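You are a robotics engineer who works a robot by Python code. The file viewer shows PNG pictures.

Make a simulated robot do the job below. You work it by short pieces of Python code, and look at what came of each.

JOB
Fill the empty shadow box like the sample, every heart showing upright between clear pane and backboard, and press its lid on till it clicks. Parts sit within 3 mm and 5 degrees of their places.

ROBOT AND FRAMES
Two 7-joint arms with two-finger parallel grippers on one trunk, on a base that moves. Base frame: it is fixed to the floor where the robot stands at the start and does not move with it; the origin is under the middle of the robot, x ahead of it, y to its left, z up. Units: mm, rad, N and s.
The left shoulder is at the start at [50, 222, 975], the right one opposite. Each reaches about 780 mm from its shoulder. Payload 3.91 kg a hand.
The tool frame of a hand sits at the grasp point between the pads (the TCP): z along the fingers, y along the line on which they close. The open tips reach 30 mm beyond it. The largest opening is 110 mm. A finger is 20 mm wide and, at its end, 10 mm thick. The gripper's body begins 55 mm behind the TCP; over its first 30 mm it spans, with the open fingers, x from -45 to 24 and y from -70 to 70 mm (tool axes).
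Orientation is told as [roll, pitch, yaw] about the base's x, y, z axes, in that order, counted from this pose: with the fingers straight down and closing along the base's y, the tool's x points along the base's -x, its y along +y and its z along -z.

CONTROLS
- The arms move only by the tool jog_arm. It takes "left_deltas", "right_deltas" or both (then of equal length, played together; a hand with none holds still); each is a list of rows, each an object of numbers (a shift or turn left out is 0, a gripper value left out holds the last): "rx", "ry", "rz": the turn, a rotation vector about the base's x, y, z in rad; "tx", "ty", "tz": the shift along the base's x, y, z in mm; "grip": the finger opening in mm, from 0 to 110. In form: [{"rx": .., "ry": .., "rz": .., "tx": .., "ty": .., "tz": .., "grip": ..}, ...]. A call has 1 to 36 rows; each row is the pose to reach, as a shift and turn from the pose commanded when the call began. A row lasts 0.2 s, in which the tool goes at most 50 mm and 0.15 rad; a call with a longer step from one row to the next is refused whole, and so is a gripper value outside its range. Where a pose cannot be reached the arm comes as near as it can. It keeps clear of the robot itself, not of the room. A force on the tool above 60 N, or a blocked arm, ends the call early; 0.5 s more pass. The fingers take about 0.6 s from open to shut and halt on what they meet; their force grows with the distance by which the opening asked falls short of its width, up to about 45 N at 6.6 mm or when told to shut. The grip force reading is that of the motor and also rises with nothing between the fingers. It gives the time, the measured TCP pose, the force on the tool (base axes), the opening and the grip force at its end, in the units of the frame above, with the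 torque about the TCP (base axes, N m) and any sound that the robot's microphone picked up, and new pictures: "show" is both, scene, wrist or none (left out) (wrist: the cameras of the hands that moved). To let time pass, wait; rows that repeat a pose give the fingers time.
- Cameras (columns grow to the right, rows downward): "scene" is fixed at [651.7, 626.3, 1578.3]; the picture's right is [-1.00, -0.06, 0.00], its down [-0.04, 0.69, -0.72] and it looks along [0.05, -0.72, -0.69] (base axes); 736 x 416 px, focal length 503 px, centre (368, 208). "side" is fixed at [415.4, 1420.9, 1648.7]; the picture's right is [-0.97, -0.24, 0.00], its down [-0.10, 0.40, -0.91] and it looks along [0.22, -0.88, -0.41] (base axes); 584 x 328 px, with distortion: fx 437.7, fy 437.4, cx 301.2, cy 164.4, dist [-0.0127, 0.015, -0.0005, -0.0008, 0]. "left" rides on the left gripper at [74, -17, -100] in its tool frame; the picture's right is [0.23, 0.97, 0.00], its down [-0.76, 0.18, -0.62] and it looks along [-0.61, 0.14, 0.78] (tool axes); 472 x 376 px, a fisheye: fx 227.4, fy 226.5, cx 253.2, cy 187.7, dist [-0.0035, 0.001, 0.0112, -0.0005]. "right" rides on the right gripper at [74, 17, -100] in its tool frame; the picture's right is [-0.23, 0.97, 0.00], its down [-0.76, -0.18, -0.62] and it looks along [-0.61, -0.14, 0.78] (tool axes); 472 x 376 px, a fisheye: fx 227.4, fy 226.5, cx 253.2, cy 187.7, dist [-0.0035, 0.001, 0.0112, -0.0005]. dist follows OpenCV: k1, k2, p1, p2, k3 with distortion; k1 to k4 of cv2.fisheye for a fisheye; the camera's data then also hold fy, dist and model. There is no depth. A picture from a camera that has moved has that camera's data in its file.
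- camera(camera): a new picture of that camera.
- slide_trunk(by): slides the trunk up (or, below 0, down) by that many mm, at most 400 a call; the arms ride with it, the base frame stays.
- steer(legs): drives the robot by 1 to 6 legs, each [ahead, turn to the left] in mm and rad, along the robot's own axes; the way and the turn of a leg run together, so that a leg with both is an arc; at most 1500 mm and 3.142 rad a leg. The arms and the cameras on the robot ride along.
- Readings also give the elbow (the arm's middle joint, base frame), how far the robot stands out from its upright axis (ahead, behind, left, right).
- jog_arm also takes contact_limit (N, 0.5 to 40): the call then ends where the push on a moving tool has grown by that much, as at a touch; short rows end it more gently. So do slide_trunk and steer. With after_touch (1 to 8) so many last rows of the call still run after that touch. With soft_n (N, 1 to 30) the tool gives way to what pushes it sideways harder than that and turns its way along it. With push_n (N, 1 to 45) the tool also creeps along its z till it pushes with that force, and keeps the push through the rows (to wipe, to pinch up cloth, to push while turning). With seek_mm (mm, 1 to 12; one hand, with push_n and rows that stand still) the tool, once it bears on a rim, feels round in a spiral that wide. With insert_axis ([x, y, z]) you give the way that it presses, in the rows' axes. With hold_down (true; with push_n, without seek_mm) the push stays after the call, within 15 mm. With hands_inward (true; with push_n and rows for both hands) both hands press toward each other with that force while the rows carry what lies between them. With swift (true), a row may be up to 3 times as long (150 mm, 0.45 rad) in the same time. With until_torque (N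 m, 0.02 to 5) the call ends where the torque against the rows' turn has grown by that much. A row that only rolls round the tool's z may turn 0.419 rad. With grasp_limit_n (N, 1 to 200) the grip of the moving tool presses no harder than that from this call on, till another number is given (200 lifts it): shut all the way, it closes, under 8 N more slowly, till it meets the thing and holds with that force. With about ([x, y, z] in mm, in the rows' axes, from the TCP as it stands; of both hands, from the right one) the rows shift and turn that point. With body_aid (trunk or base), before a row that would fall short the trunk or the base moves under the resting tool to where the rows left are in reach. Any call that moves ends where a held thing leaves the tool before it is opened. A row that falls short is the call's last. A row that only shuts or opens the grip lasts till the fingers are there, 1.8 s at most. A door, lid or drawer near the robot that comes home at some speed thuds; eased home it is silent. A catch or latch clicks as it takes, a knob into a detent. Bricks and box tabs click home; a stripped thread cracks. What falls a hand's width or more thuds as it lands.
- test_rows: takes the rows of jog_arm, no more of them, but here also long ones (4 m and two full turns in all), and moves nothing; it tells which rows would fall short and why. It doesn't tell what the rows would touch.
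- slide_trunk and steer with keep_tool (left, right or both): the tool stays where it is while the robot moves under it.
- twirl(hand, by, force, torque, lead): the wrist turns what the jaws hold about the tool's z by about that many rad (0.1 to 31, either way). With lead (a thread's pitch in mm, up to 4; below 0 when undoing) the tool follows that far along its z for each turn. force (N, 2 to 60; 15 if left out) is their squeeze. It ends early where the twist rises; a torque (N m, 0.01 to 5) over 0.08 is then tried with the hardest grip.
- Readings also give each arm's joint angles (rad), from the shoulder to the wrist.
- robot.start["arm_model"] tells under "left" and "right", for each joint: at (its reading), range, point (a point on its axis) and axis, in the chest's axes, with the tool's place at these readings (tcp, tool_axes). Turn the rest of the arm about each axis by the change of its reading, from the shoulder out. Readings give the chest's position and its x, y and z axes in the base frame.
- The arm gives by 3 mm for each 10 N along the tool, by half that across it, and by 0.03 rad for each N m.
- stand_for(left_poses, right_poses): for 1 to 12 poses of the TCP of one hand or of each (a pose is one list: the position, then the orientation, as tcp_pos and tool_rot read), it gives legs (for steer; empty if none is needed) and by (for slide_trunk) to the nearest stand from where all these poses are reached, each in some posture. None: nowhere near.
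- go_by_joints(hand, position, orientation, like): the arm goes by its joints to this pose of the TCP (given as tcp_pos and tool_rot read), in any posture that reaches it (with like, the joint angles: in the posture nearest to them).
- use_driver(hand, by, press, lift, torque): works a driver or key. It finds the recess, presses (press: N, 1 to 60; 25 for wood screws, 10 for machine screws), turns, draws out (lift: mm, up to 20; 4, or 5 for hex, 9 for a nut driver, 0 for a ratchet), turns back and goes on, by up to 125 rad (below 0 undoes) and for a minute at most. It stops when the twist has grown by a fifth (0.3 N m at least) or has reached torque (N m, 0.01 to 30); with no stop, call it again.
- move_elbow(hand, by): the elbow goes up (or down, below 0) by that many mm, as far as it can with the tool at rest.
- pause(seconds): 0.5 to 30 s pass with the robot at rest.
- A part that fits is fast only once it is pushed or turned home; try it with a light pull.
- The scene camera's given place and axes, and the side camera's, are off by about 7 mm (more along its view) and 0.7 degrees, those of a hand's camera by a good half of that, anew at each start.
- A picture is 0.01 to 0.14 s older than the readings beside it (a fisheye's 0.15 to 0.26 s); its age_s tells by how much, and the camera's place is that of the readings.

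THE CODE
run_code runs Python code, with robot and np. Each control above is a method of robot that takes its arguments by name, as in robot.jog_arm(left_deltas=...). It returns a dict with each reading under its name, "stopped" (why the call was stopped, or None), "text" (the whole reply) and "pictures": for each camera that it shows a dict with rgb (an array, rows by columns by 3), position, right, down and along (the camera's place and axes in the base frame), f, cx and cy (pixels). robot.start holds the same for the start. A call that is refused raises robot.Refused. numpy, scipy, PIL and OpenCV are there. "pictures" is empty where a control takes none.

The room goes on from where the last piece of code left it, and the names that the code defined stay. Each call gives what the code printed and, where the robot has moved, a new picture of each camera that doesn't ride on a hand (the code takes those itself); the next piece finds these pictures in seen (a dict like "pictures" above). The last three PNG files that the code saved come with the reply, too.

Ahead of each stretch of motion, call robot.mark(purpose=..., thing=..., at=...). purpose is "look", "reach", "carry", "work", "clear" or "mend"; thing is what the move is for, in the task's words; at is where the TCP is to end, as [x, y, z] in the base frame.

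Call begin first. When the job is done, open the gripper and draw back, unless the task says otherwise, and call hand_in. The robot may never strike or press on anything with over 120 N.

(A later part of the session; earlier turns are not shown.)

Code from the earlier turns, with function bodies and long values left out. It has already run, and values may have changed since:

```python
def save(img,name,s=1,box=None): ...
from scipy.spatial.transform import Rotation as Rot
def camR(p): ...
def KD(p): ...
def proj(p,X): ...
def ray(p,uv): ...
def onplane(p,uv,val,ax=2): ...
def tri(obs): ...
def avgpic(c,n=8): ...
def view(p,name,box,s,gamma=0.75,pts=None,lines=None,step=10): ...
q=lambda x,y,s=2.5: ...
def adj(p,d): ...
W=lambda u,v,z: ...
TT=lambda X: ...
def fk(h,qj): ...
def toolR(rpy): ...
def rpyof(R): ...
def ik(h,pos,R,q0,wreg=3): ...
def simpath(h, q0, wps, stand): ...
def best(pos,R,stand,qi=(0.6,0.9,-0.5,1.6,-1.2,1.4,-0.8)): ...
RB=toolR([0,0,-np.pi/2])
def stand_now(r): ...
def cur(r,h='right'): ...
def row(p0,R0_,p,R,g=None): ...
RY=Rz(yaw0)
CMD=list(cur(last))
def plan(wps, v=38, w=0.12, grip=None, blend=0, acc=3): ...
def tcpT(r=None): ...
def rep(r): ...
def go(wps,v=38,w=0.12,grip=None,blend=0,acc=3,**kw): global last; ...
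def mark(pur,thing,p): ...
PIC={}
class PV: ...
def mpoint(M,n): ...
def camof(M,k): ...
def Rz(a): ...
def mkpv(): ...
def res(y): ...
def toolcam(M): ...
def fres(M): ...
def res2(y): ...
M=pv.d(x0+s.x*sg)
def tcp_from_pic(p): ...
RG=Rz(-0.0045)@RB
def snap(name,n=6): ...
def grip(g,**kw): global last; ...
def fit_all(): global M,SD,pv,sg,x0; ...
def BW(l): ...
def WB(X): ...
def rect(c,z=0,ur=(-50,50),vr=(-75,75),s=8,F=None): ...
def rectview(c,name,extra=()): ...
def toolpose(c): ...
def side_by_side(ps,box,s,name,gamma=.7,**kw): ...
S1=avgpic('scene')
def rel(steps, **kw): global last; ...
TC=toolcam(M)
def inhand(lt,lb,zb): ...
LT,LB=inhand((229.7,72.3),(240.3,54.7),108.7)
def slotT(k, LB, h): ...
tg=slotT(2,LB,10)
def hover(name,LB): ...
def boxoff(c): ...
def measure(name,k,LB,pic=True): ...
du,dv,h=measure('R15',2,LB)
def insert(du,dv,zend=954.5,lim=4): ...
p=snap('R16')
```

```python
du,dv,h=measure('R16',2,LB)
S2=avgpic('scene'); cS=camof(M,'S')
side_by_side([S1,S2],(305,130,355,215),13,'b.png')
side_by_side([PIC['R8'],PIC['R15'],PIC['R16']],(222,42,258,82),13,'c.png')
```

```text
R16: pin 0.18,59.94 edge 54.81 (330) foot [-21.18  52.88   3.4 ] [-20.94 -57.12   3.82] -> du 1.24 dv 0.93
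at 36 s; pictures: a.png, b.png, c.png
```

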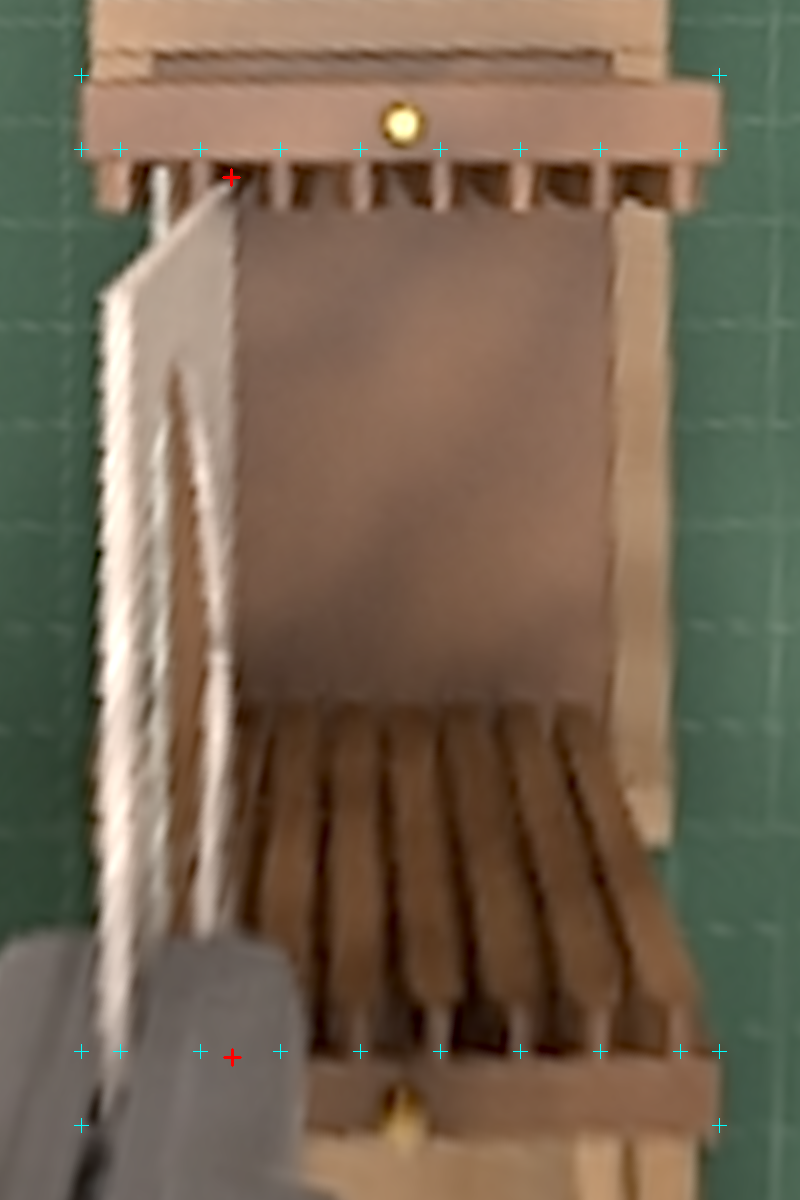

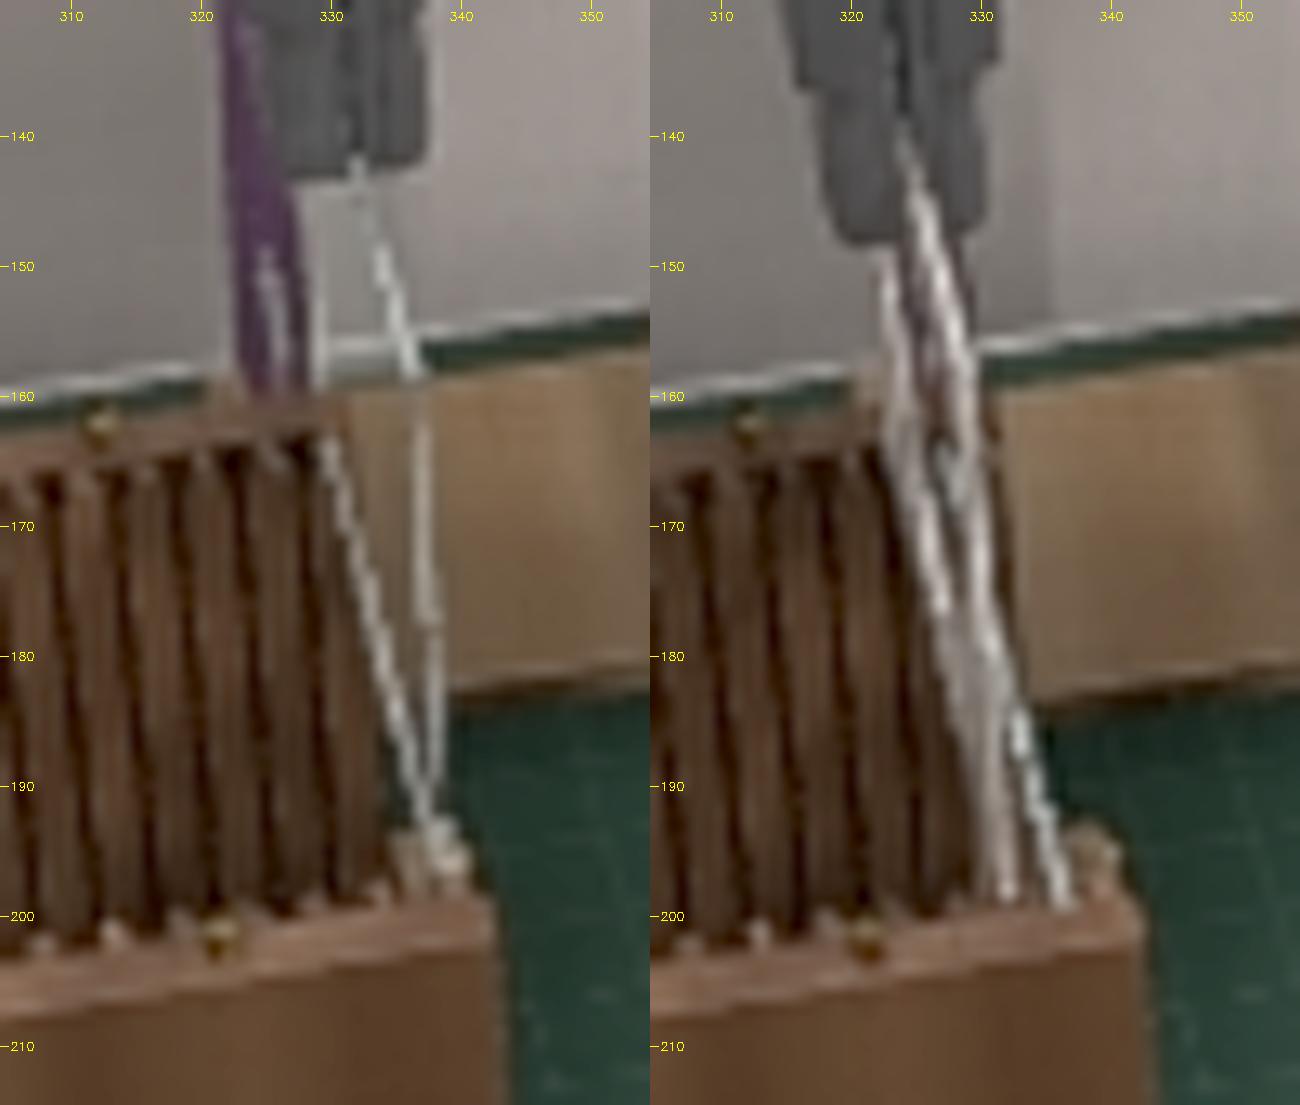

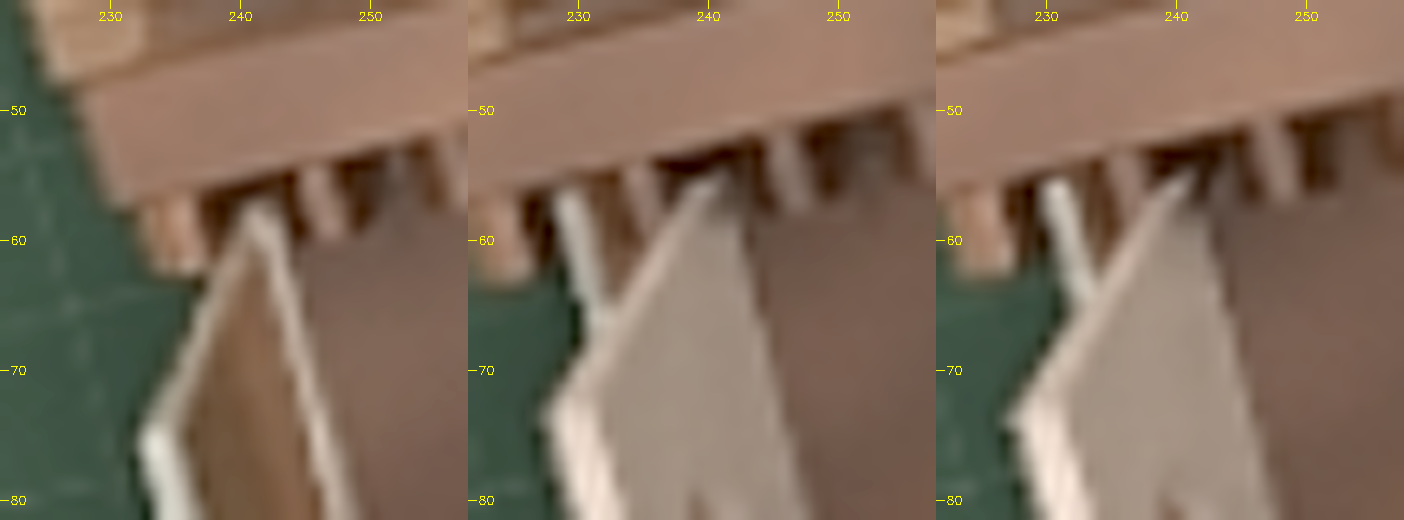

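```python
def footsteps(steps,LB):
    r0=np.array([0,55-LB[0],LB[2]]); out=[]
    for du,dv,dz,ro in steps:
        d=np.array([du,dv,dz])+Rot.from_rotvec([np.radians(ro),0,0]).apply(r0)-r0
        out.append((*d,ro,0,0))
    return out
def down(du,dv,z0,D,ro=0): return [(du,dv,-z,ro) for z in np.linspace(z0,D,int(np.ceil((D-z0)/5))+1)[1:]]
LB=onplane(TC,(240.3,54.7),112.3); print(LB)
mark('mend','white heart sheet into the second slot',(724,-343,955))
rel(footsteps([(.7,.2,-.2,-.8),(1.2,1.4,-.8,-1.2),(1.2,1.7,-2.5,-1.2),(1.2,1.6,-5,-1),(1.2,1.0,-8,-.3)]+down(1.2,.9,8,81.5),LB),contact_limit=4)
p=snap('R17'); view(p,'a.png',(170,20,370,240),5)
```

```text
[ 60.976   0.562 112.3  ]
t 40.8 stop None | tcp [ 722.6 -342.4  953. ] rpy [-0.29 -0.29 -0.35] F [ 1.  -0.2  1. ] M [-0.04 -0.06  0.09] gap 0.4 44.7
   q [1.145, 1.504, -1.227, 1.831, -1.623, 1.499, -1.066] elbow [ 463. -462. 1166.] chest [ 283.    31.2 1174.9]
   >> right joints allow a turn about the tool's z of: [4.014, -1.92]
R17 pic tcp [ 721.8 -342.8  954. ] [-0.22 -0.15 -0.25] cmd [ 723.4 -343.2  955.4]
at 41 s; pictures: scene, side, a.png
```

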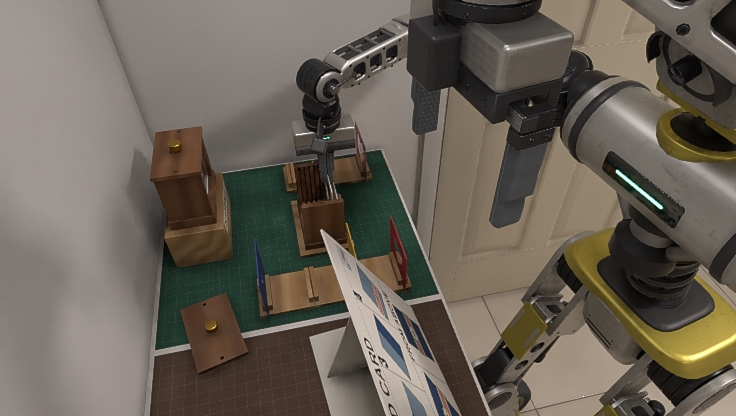

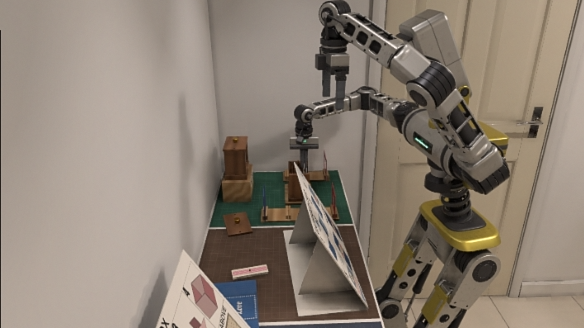

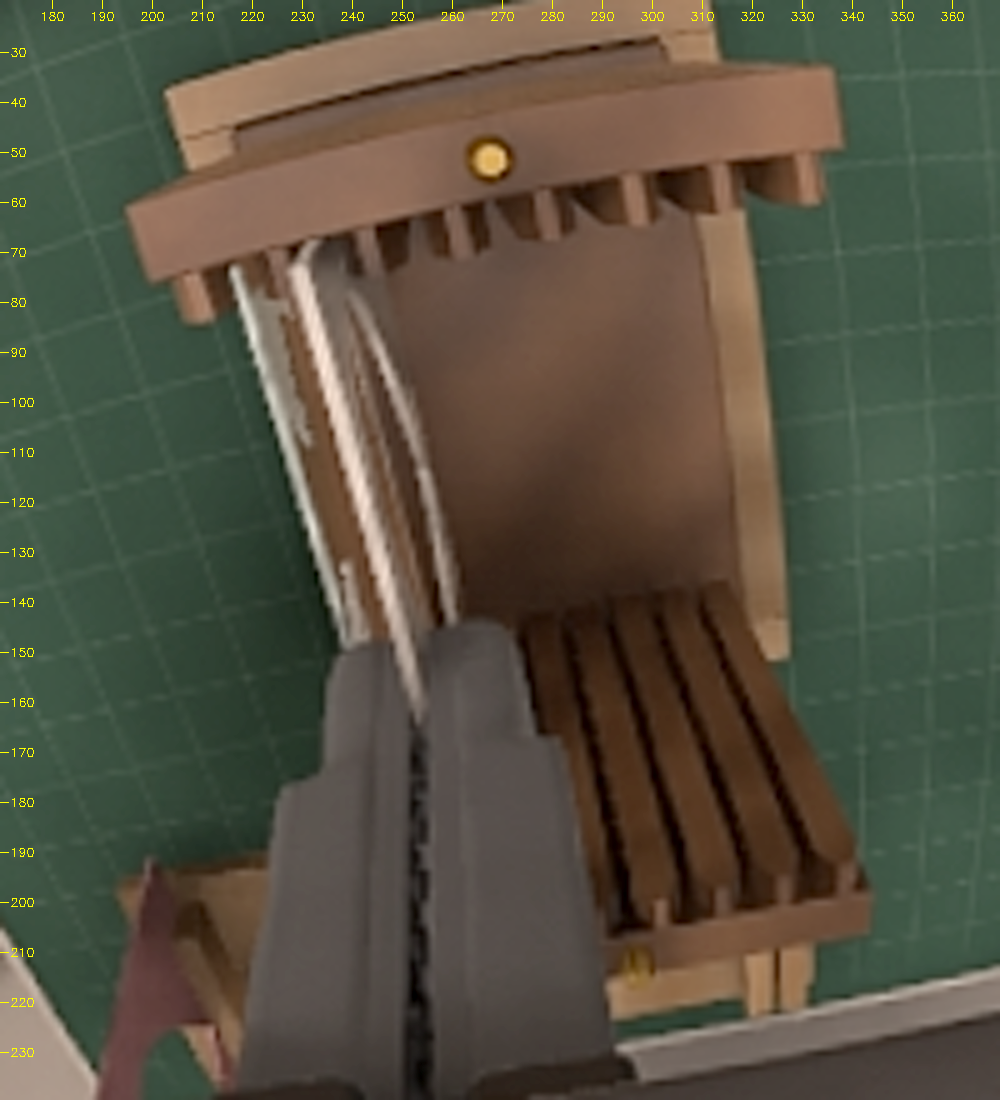

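```python
def sync(name):
    t1,R1_=tcp_from_pic(PIC[name]); t2,R2_=tcpT()
    CMD[:]=[W(*((t1+t2)/2)),RY@Rot.from_matrix([R1_,R2_]).mean().as_matrix()]
sync('R17')
mark('clear','white heart sheet',(722,-343,978))
last=robot.jog_arm(right_deltas=[{'tz':2},{'tz':2.5},{'tz':2.5,'grip':24}]); rep(last); CMD[0]=CMD[0]+[0,0,2.5]
p=snap('R18'); view(p,'b.png',(170,20,370,240),5)
mark('reach','pink heart sheet',(620,-503,921))
go([((722,-343,980),RG),((625,-490,975),RG),((620,-503,958),RG)],v=32,blend=10)
p=snap('R19')
def sheetview(name,s_,fn='a.png'):
    c=camof(M,name); t,R=toolpose(c)
    view(c,fn,(200,30,320,230),6,pts=[proj(c,RY@mpoint(M,s_+k))[0] for k in ['LT','LB','RT','RB']])
    print('model',M[s_],'tcp',TT(t))
sheetview('R19','pink')
```

```text
t 41.7 stop None | tcp [ 722.1 -344.7  956.7] rpy [-0.29 -0.06 -0.3 ] F [-0.1 -0.5 -0.2] M [-0.02 -0.03  0.01] gap 23.4 0.0
   q [1.15, 1.503, -1.22, 1.826, -1.618, 1.513, -1.068] elbow [ 463. -465. 1164.] chest [ 282.9   31.1 1174.9]
   >> right joints allow a turn about the tool's z of: [4.014, -1.92]
R18 pic tcp [ 724.3 -343.9  957.1] [-0.23  0.11 -0.23] cmd [ 722.2 -342.6  956. ]
t 44.0 stop None | tcp [ 621.7 -506.5  958.1] rpy [ 0.34  0.4  -0.24] F [ 0.3 -0.3  0.2] M [0.01 0.01 0.02] gap 23.4 0.1
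   q [1.148, 1.932, -1.395, 1.705, -1.445, 1.342, -1.618] elbow [ 345. -473. 1216.] chest [ 281.9   30.8 1175.6]
   >> right joints allow a turn about the tool's z of: [4.538, -1.396]
R19 pic tcp [ 622.5 -505.8  960.2] [ 0.43  0.46 -0.28] cmd [ 620. -503.  958.]
model [ 619.882 -499.616   -0.004    0.027] tcp [ 622.452 -506.098  960.391]
at 44 s; pictures: scene, side, b.png, a.png
```

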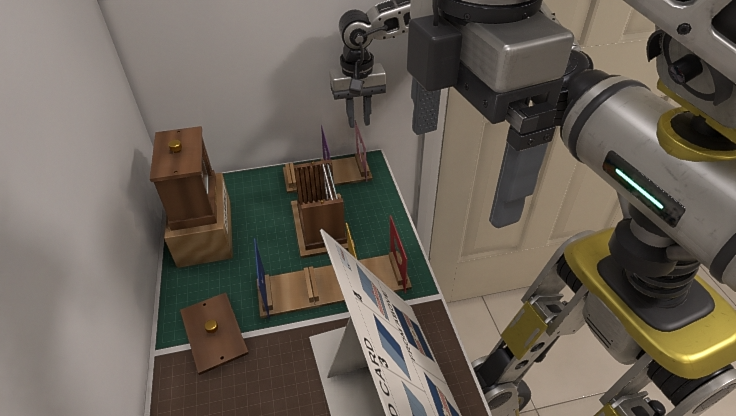

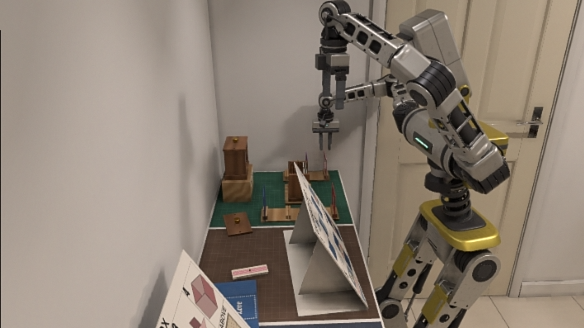

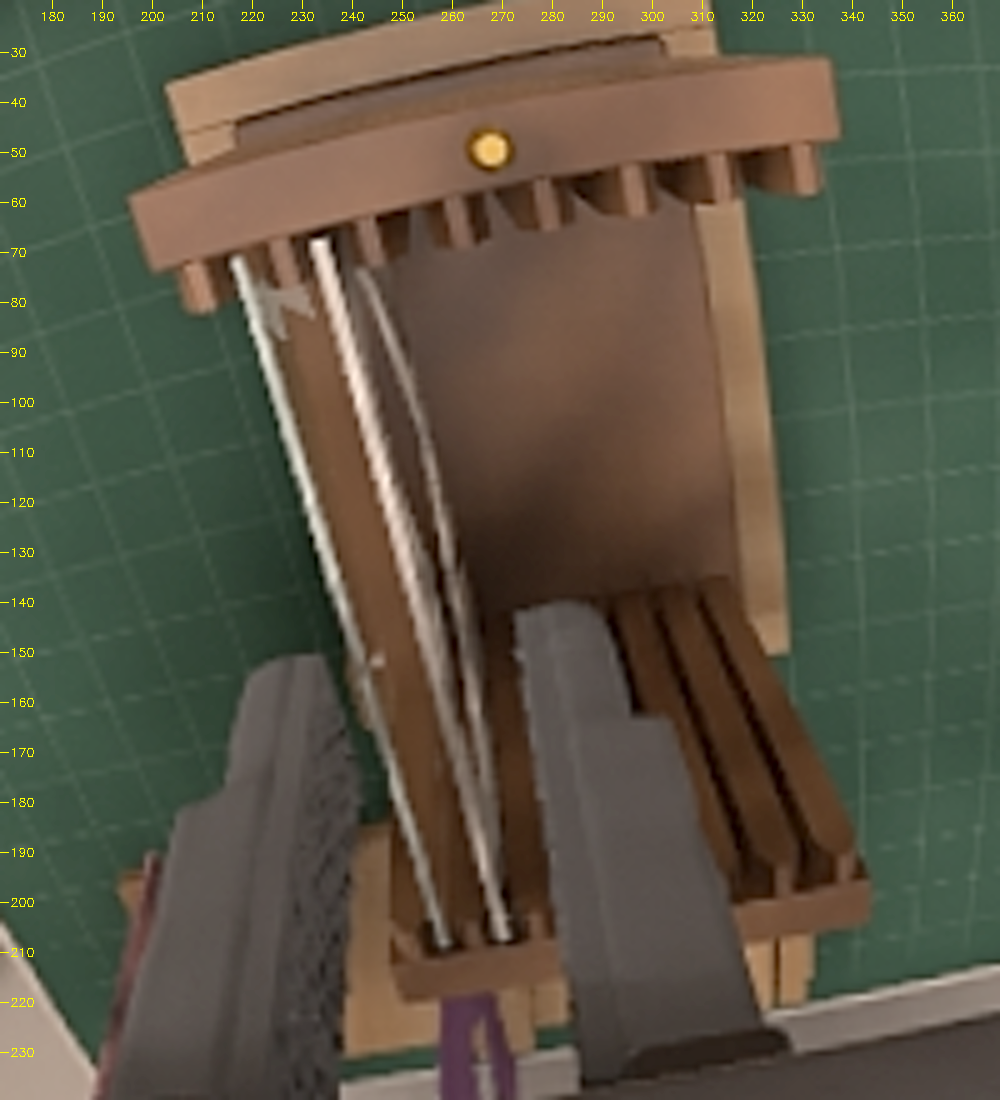

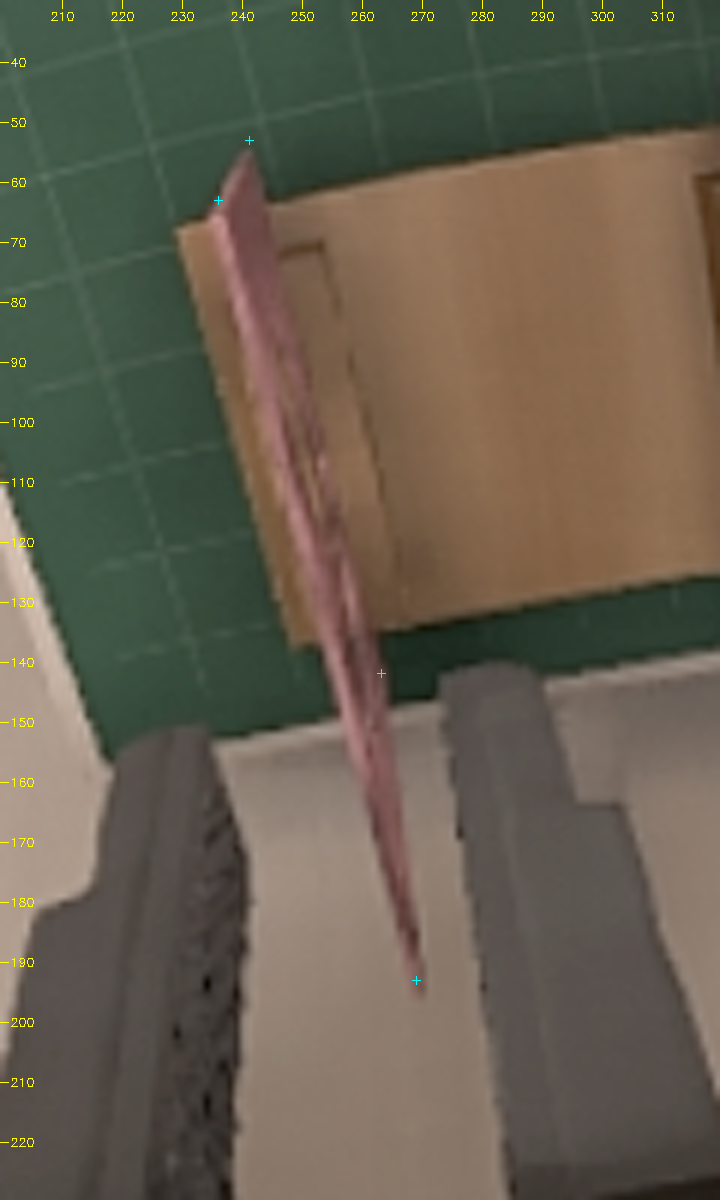

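```python
RIM=924.5
def descend(du,dv,dz,ru=0,rv=0,rz=0):
    rel([(du*a,dv*a,dz*b,ru*a,rv*a,rz*a) for a,b in ((.4,.25),(.9,.62),(1,.89),(1,1))])
def carry(wps):
    global last
    c0=(CMD[0].copy(),CMD[1].copy())
    pre=[{'tz':float(z)} for z in (2,5,9,13,18)]
    CMD[0]=CMD[0]+[0,0,18]
    rows,p,R=plan(wps,v=32,blend=12)
    for r_ in rows: r_['tz']+=18
    CMD[:]=c0; rows=pre+rows
    t=robot.test_rows(right_deltas=rows)['text']; assert t.startswith('every row is in reach'),t
    last=robot.jog_arm(right_deltas=rows); rep(last)
    CMD[:]=cur(last) if last['stopped'] else [p,R]
descend(-1.8,0,-38,-.3,-.3)
grip(0)
p=snap('R20')
assert abs(TT(last['right_wrist_torque'])[1])<.25
mark('carry','pink heart sheet into the third slot',(734,-342,956))
tg=slotT(3,np.array([60.2,.5,112.5]),8); c0=TT(CMD[0])
carry([((c0[0],c0[1]+8,1055),RG),((tg[0]-14,tg[1]-20,1055),RG),(tg,RG)])
p2=snap('R21')
side_by_side([p,p2],(218,42,262,92),15,'b.png')
measure('R21',3,np.array([60.2,.5,112.5]))
```

```text
t 45.1 stop None | tcp [ 618.9 -504.6  921.2] rpy [-0.23  0.12 -0.3 ] F [ 0.1 -0.   1.2] M [-0.01  0.01  0.01] gap 23.4 0.1
   q [1.11, 1.909, -1.491, 1.707, -1.468, 1.201, -1.602] elbow [ 351. -474. 1212.] chest [ 281.8   30.8 1175.6]
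   >> right joints allow a turn about the tool's z of: [4.538, -1.396]
t 45.7 stop None | tcp [ 618.9 -504.6  921.2] rpy [-0.23  0.06 -0.3 ] F [-0.   0.3  0.4] M [-0.02 -0.03 -0.01] gap 0.0 41.5
   q [1.11, 1.909, -1.491, 1.707, -1.468, 1.201, -1.602] elbow [ 351. -474. 1212.] chest [ 281.8   30.8 1175.6]
   >> right_mean force: [0.36, 0.14, 0.29]
   >> right joints allow a turn about the tool's z of: [4.538, -1.396]
R20 pic tcp [ 619.2 -505.2  920.4] [-0.24  0.08 -0.26] cmd [ 618.2 -503.   920. ]
t 49.5 stop None | tcp [ 736.4 -343.8 1044.4] rpy [ 0.29  0.46 -0.18] F [ 0.9 -0.5 -0.5] M [-0.02 -0.02 -0.06] gap 0.0 41.8
   q [1.155, 1.422, -0.913, 1.745, -1.58, 1.827, -1.086] elbow [ 479. -455. 1163.] chest [ 281.8   30.8 1175.6]
   >> right joints allow a turn about the tool's z of: [4.014, -1.92]
R21 pic tcp [ 736.4 -343.3 1044.5] [ 0.2   0.43 -0.23] cmd [ 734.3 -342.4 1045. ]
R21: pin 0.42,61.35 edge 56.31 (314) foot [-8.77 54.05  7.77] [ -8.38 -55.95   7.61] -> du -1.00 dv 1.26
at 50 s; pictures: scene, side, b.png, a.png
```

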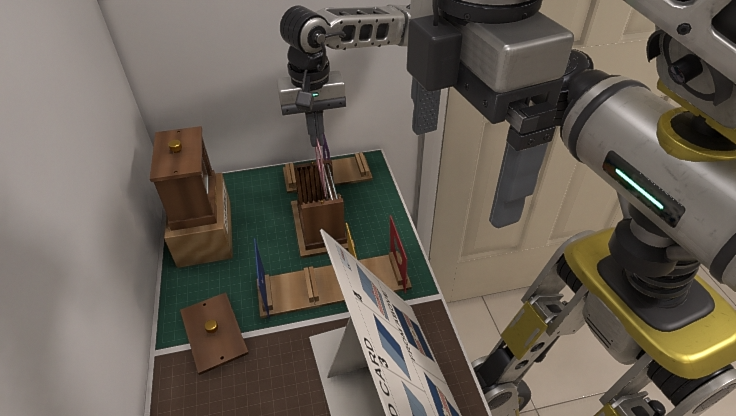

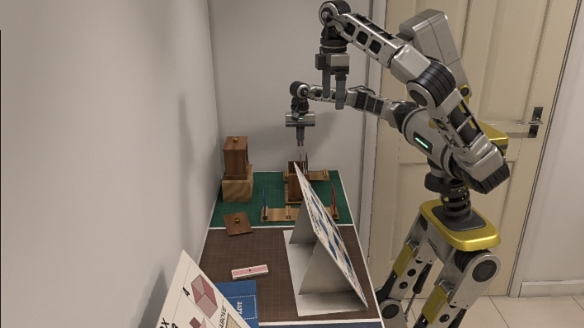

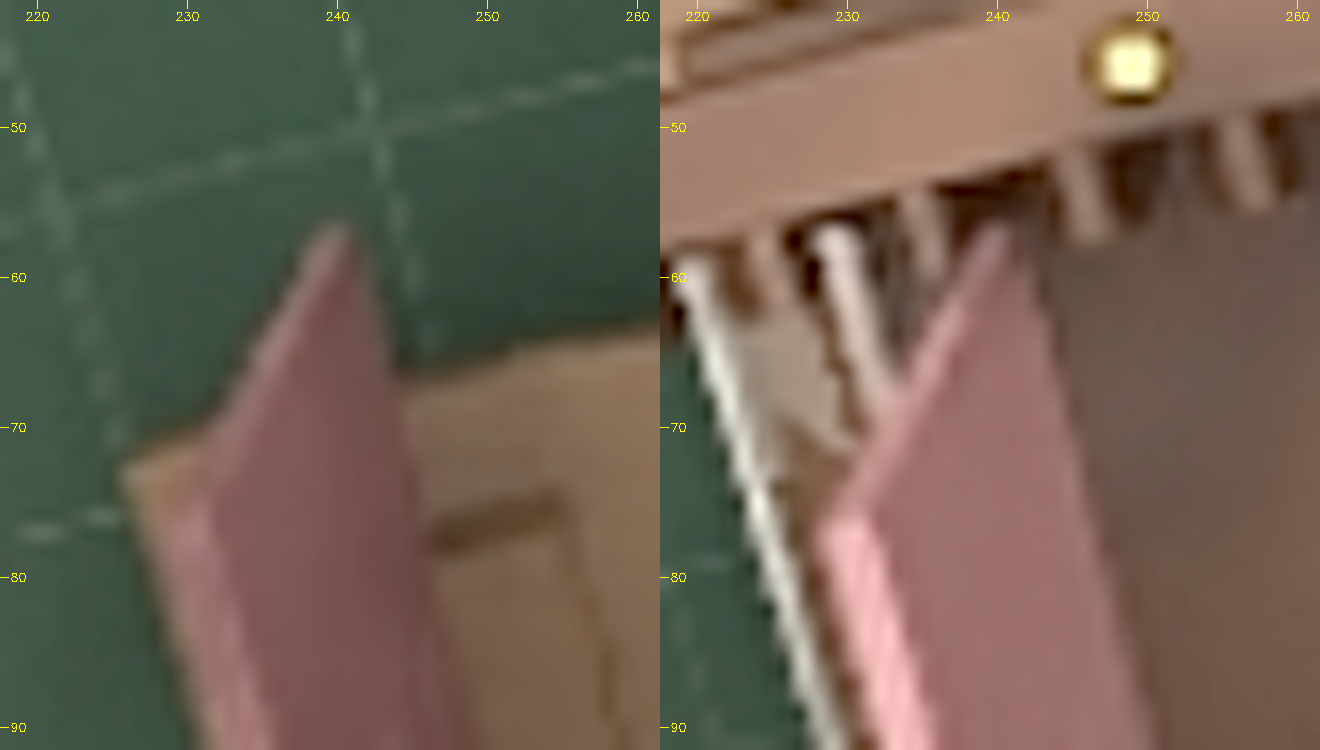

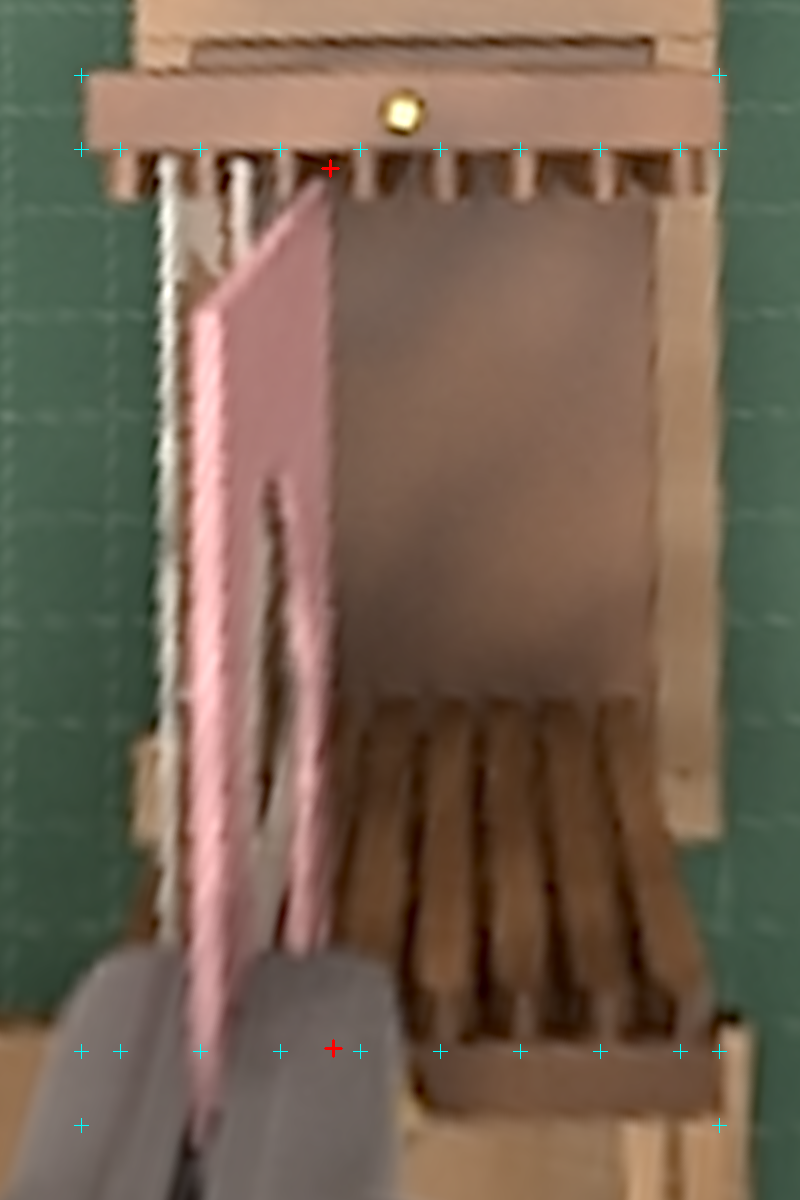

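```python
def footsteps(steps,LB):
    r0=np.array([0,55-LB[0],LB[2]]); out=[]
    for du,dv,dz,ro,pi_ in steps:
        d=np.array([du,dv,dz])+Rot.from_rotvec(np.radians([ro,pi_,0])).apply(r0)-r0
        out.append((*d,ro,pi_,0))
    return out
def dipin(name,k,LB,ku=1.0,zend=956.5):
    du,dv,h=measure(name,k,LB,False)
    t1,R1_=tcp_from_pic(PIC[name]); t2,R2_=tcpT(); z=(t1[2]+t2[2])/2; h=z-LB[2]-RIM
    o=np.degrees(Rot.from_matrix(Rot.from_matrix([R1_,R2_]).mean().as_matrix()@RB.T).as_rotvec())
    e=(t1+t2)/2-TT(CMD[0]); du+=.35*e[0]; dv+=.3*e[1]
    ro=-.6*o[0]; pi_=-.6*o[1]; D=z-zend; print('h',h,'err',e,'o',o,'du dv',du,dv)
    st=[(du*.6,(dv-1)*.6,-(h-2)*.55,ro-1.2,pi_*.6),(du,dv-1,-h+2,ro-2,pi_),(du,dv-.8,-h+.5,ro-2,pi_),(du,dv+.8,-h-.5,ro-2,pi_),(du,dv+.9,-h-3,ro-2,pi_),(du,dv+.7,-h-6,ro-1.3,pi_),(du,dv+.3,-h-9,ro-.5,pi_)]
    st+=[(du,dv+.1,-zz,ro,pi_) for zz in np.linspace(h+9,D,int(np.ceil((D-h-9)/5))+1)[1:]]
    rel(footsteps(st,LB),contact_limit=4)
LT,LB=inhand((229.8,76),(240.5,56.2),112.5)
dipin('R21',3,LB)
p=snap('R22'); view(p,'a.png',(150,20,350,240),5)
```

```text
LT [58.519 -0.061 14.   ] LB [ 59.548   0.376 112.5  ]
R21: pin 0.42,61.35 edge 56.31 (314) foot [-8.89 53.4   7.77] [ -8.5  -56.6    7.61] -> du -0.88 dv 1.92
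h 7.434343198211764 err [ 2.147 -1.14  -0.552] o [ 0.245  0.443 -0.207] du dv -0.1311764833271476 1.5731943067431673
t 51.4 stop stopped in row 7 (right hand): the force on the tool changed by as much as was asked; the commanded pose now lies on the row's line, as far along as the tool got | tcp [ 733.7 -337.5 1034.5] rpy [-1.43  0.   -0.35] F [-0.5  0.  -0.6] M [ 0.03 -0.02 -0.01] gap 0.0 41.2
   q [1.14, 1.417, -0.923, 1.785, -1.609, 1.812, -1.049] elbow [ 483. -453. 1159.] chest [ 281.6   30.9 1175.5]
   >> right joints allow a turn about the tool's z of: [4.014, -1.92]
   >> stopped in row 7 (right hand): the force on the tool changed by as much as was asked; the commanded pose now lies on the row's line, as far along as the tool got
R22 pic tcp [ 734.3 -336.3 1035.4] [-1.33 -0.05 -0.19] cmd [ 733.7 -337.5 1034.5]
at 51 s; pictures: scene, side, a.png
```

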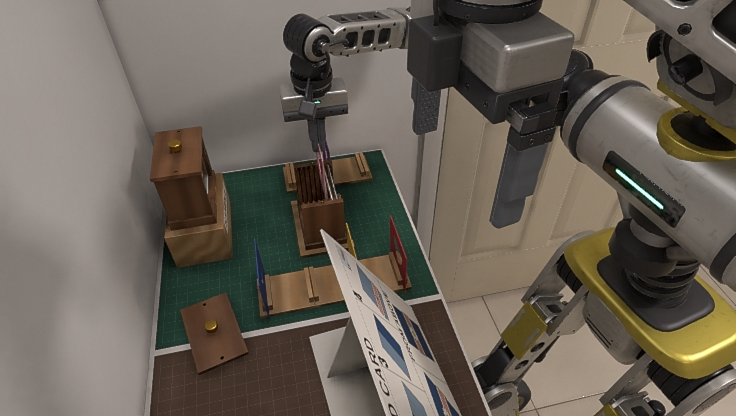

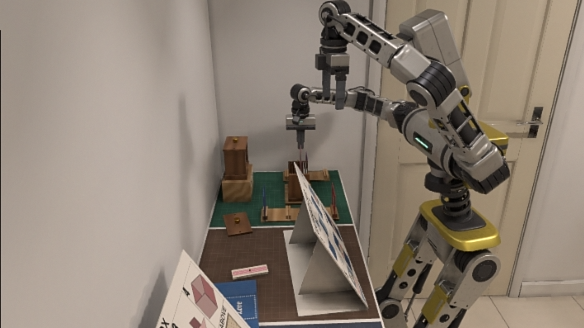

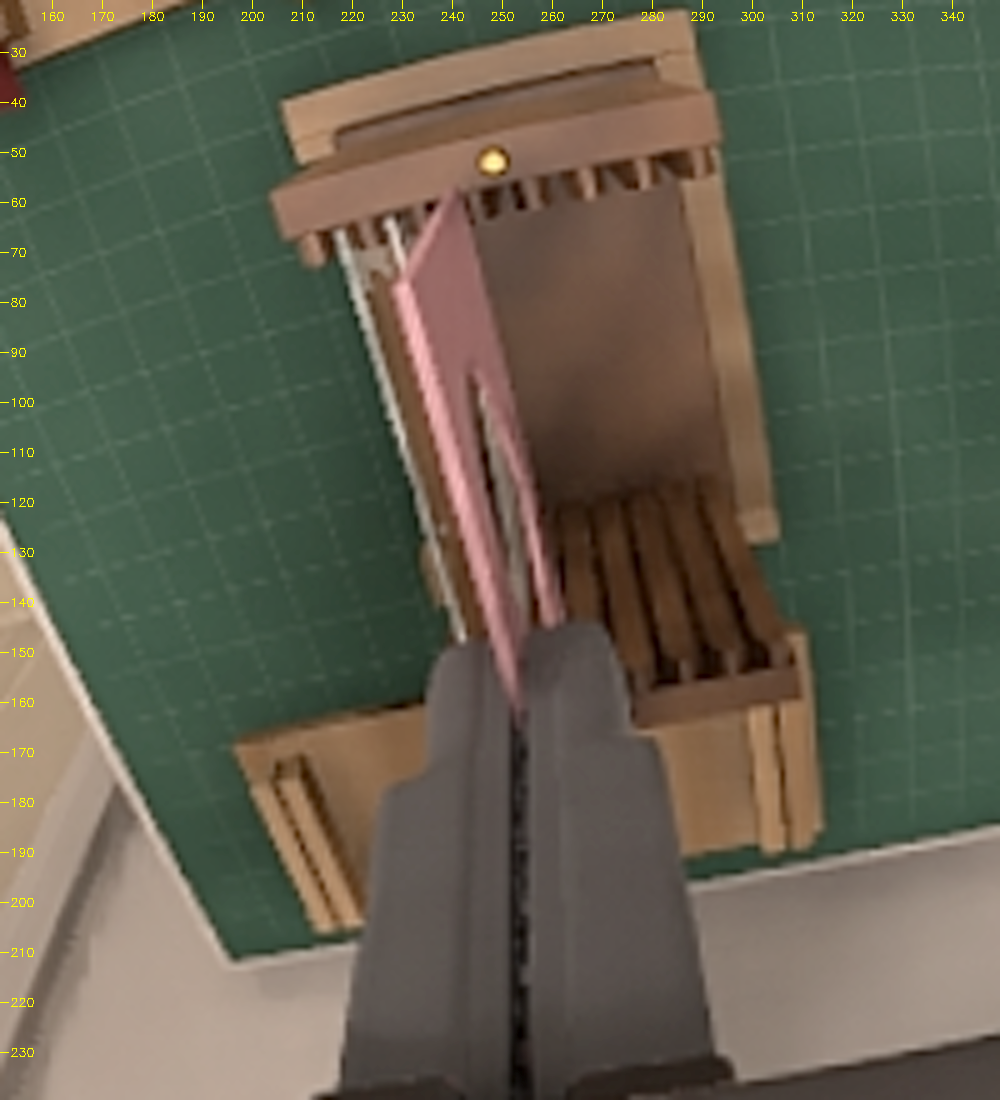

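```python
measure('R22',3,LB)
S3=avgpic('scene')
side_by_side([S2,S3],(305,130,355,215),13,'b.png')
side_by_side([PIC['R21'],PIC['R22']],(218,42,262,92),15,'c.png')
```

```text
R22: pin -2.42,60.42 edge 55.56 (259) foot [-10.12  57.33  -2.82] [ -9.64 -52.63  -0.03] -> du -2.54 dv -2.77
at 51 s; pictures: a.png, b.png, c.png
```

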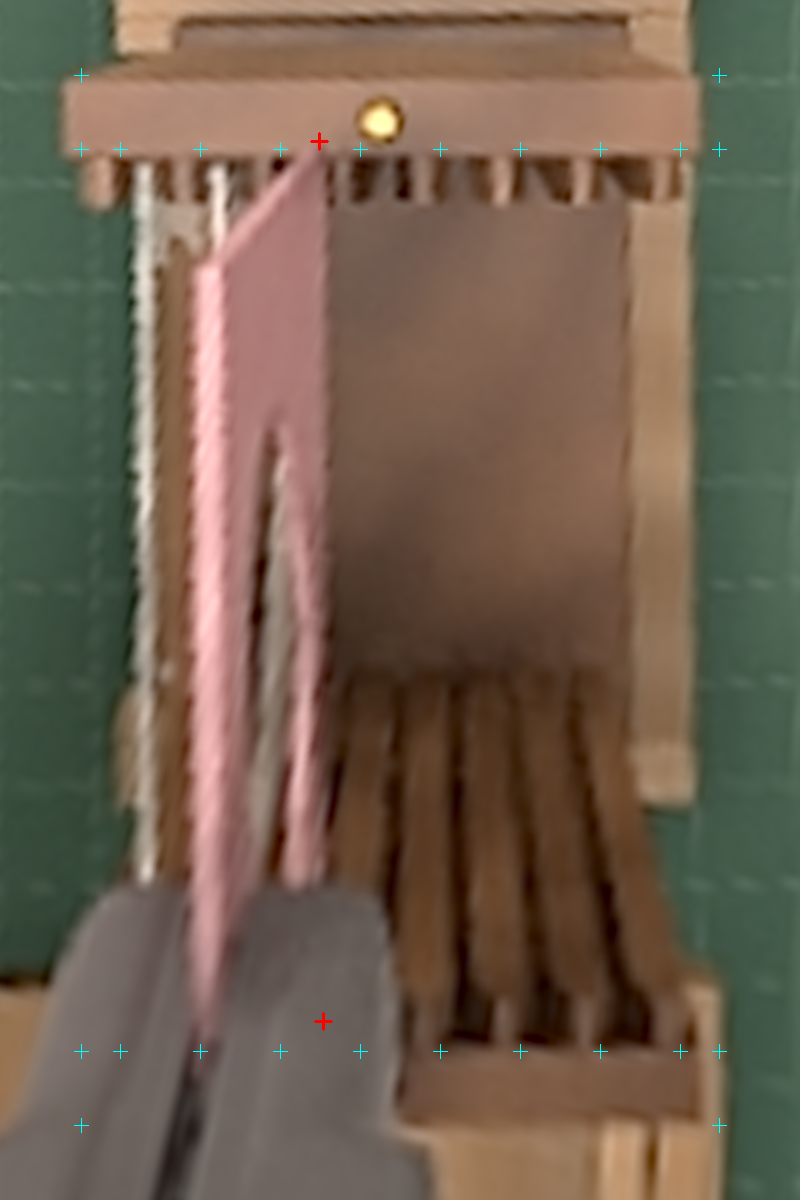

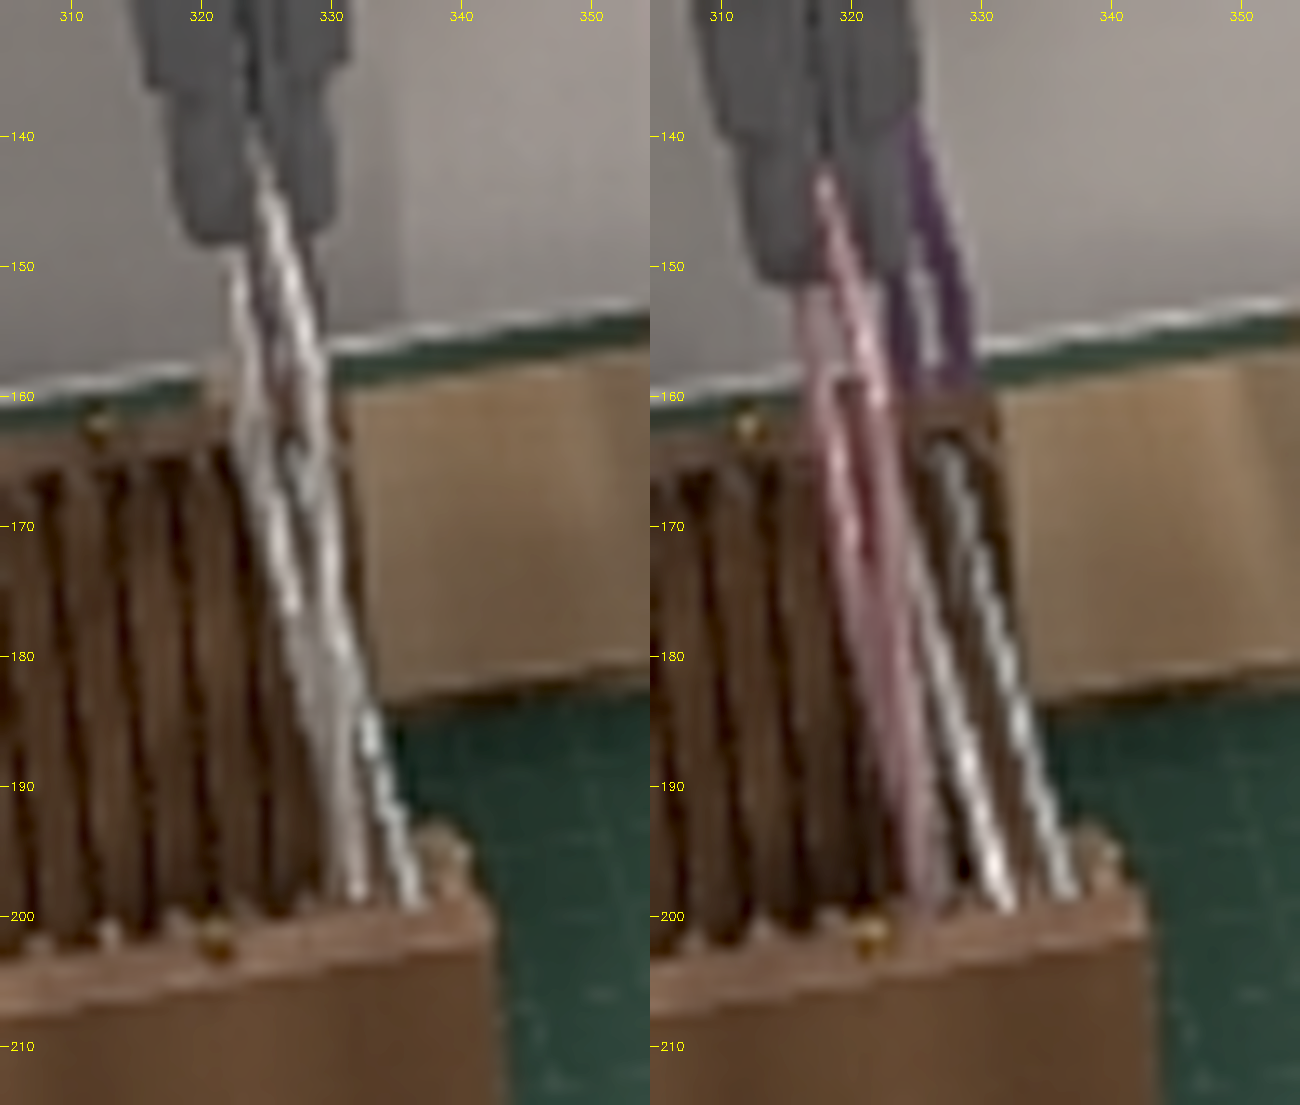

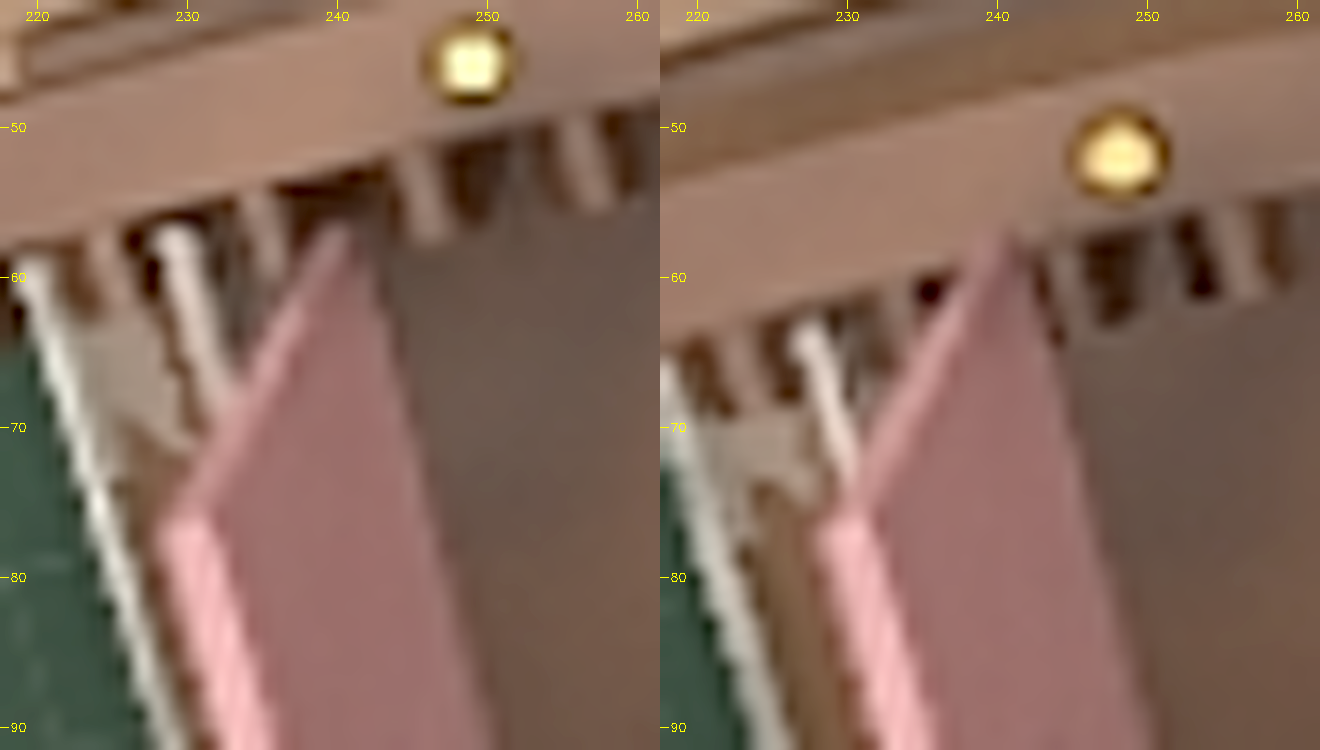

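```python
LB=onplane(TC,(240.5,56.2),110)
mark('mend','pink heart sheet into the third slot',(734,-342,956))
rel(footsteps([(-1,-1.2,.8,0,0),(-2,-2.6,.5,0,0),(-2,-2.6,-1.5,0,0)],LB))
measure('R23',3,LB)
side_by_side([PIC['R22'],PIC['R23']],(218,42,262,92),15,'c.png')
```

```text
t 52.3 stop None | tcp [ 733.2 -338.4 1036.1] rpy [-1.38 -0.23 -0.29] F [0.9 0.3 2.5] M [ 0.16 -0.06 -0.03] gap 0.0 41.3
   q [1.133, 1.433, -0.922, 1.794, -1.602, 1.801, -1.051] elbow [ 477. -456. 1158.] chest [ 281.6   31.1 1175.6]
   >> right joints allow a turn about the tool's z of: [4.014, -1.92]
R23 pic tcp [ 732.6 -338.3 1035.7] [-1.24 -0.18 -0.27] cmd [ 731.7 -340.1 1033. ]
R23: pin -1.01,59.90 edge 54.94 (292) foot [-11.37  55.79   0.  ] [-11.06 -54.18   2.61] -> du 0.21 dv -1.86
at 52 s; pictures: scene, side, a.png, c.png
```

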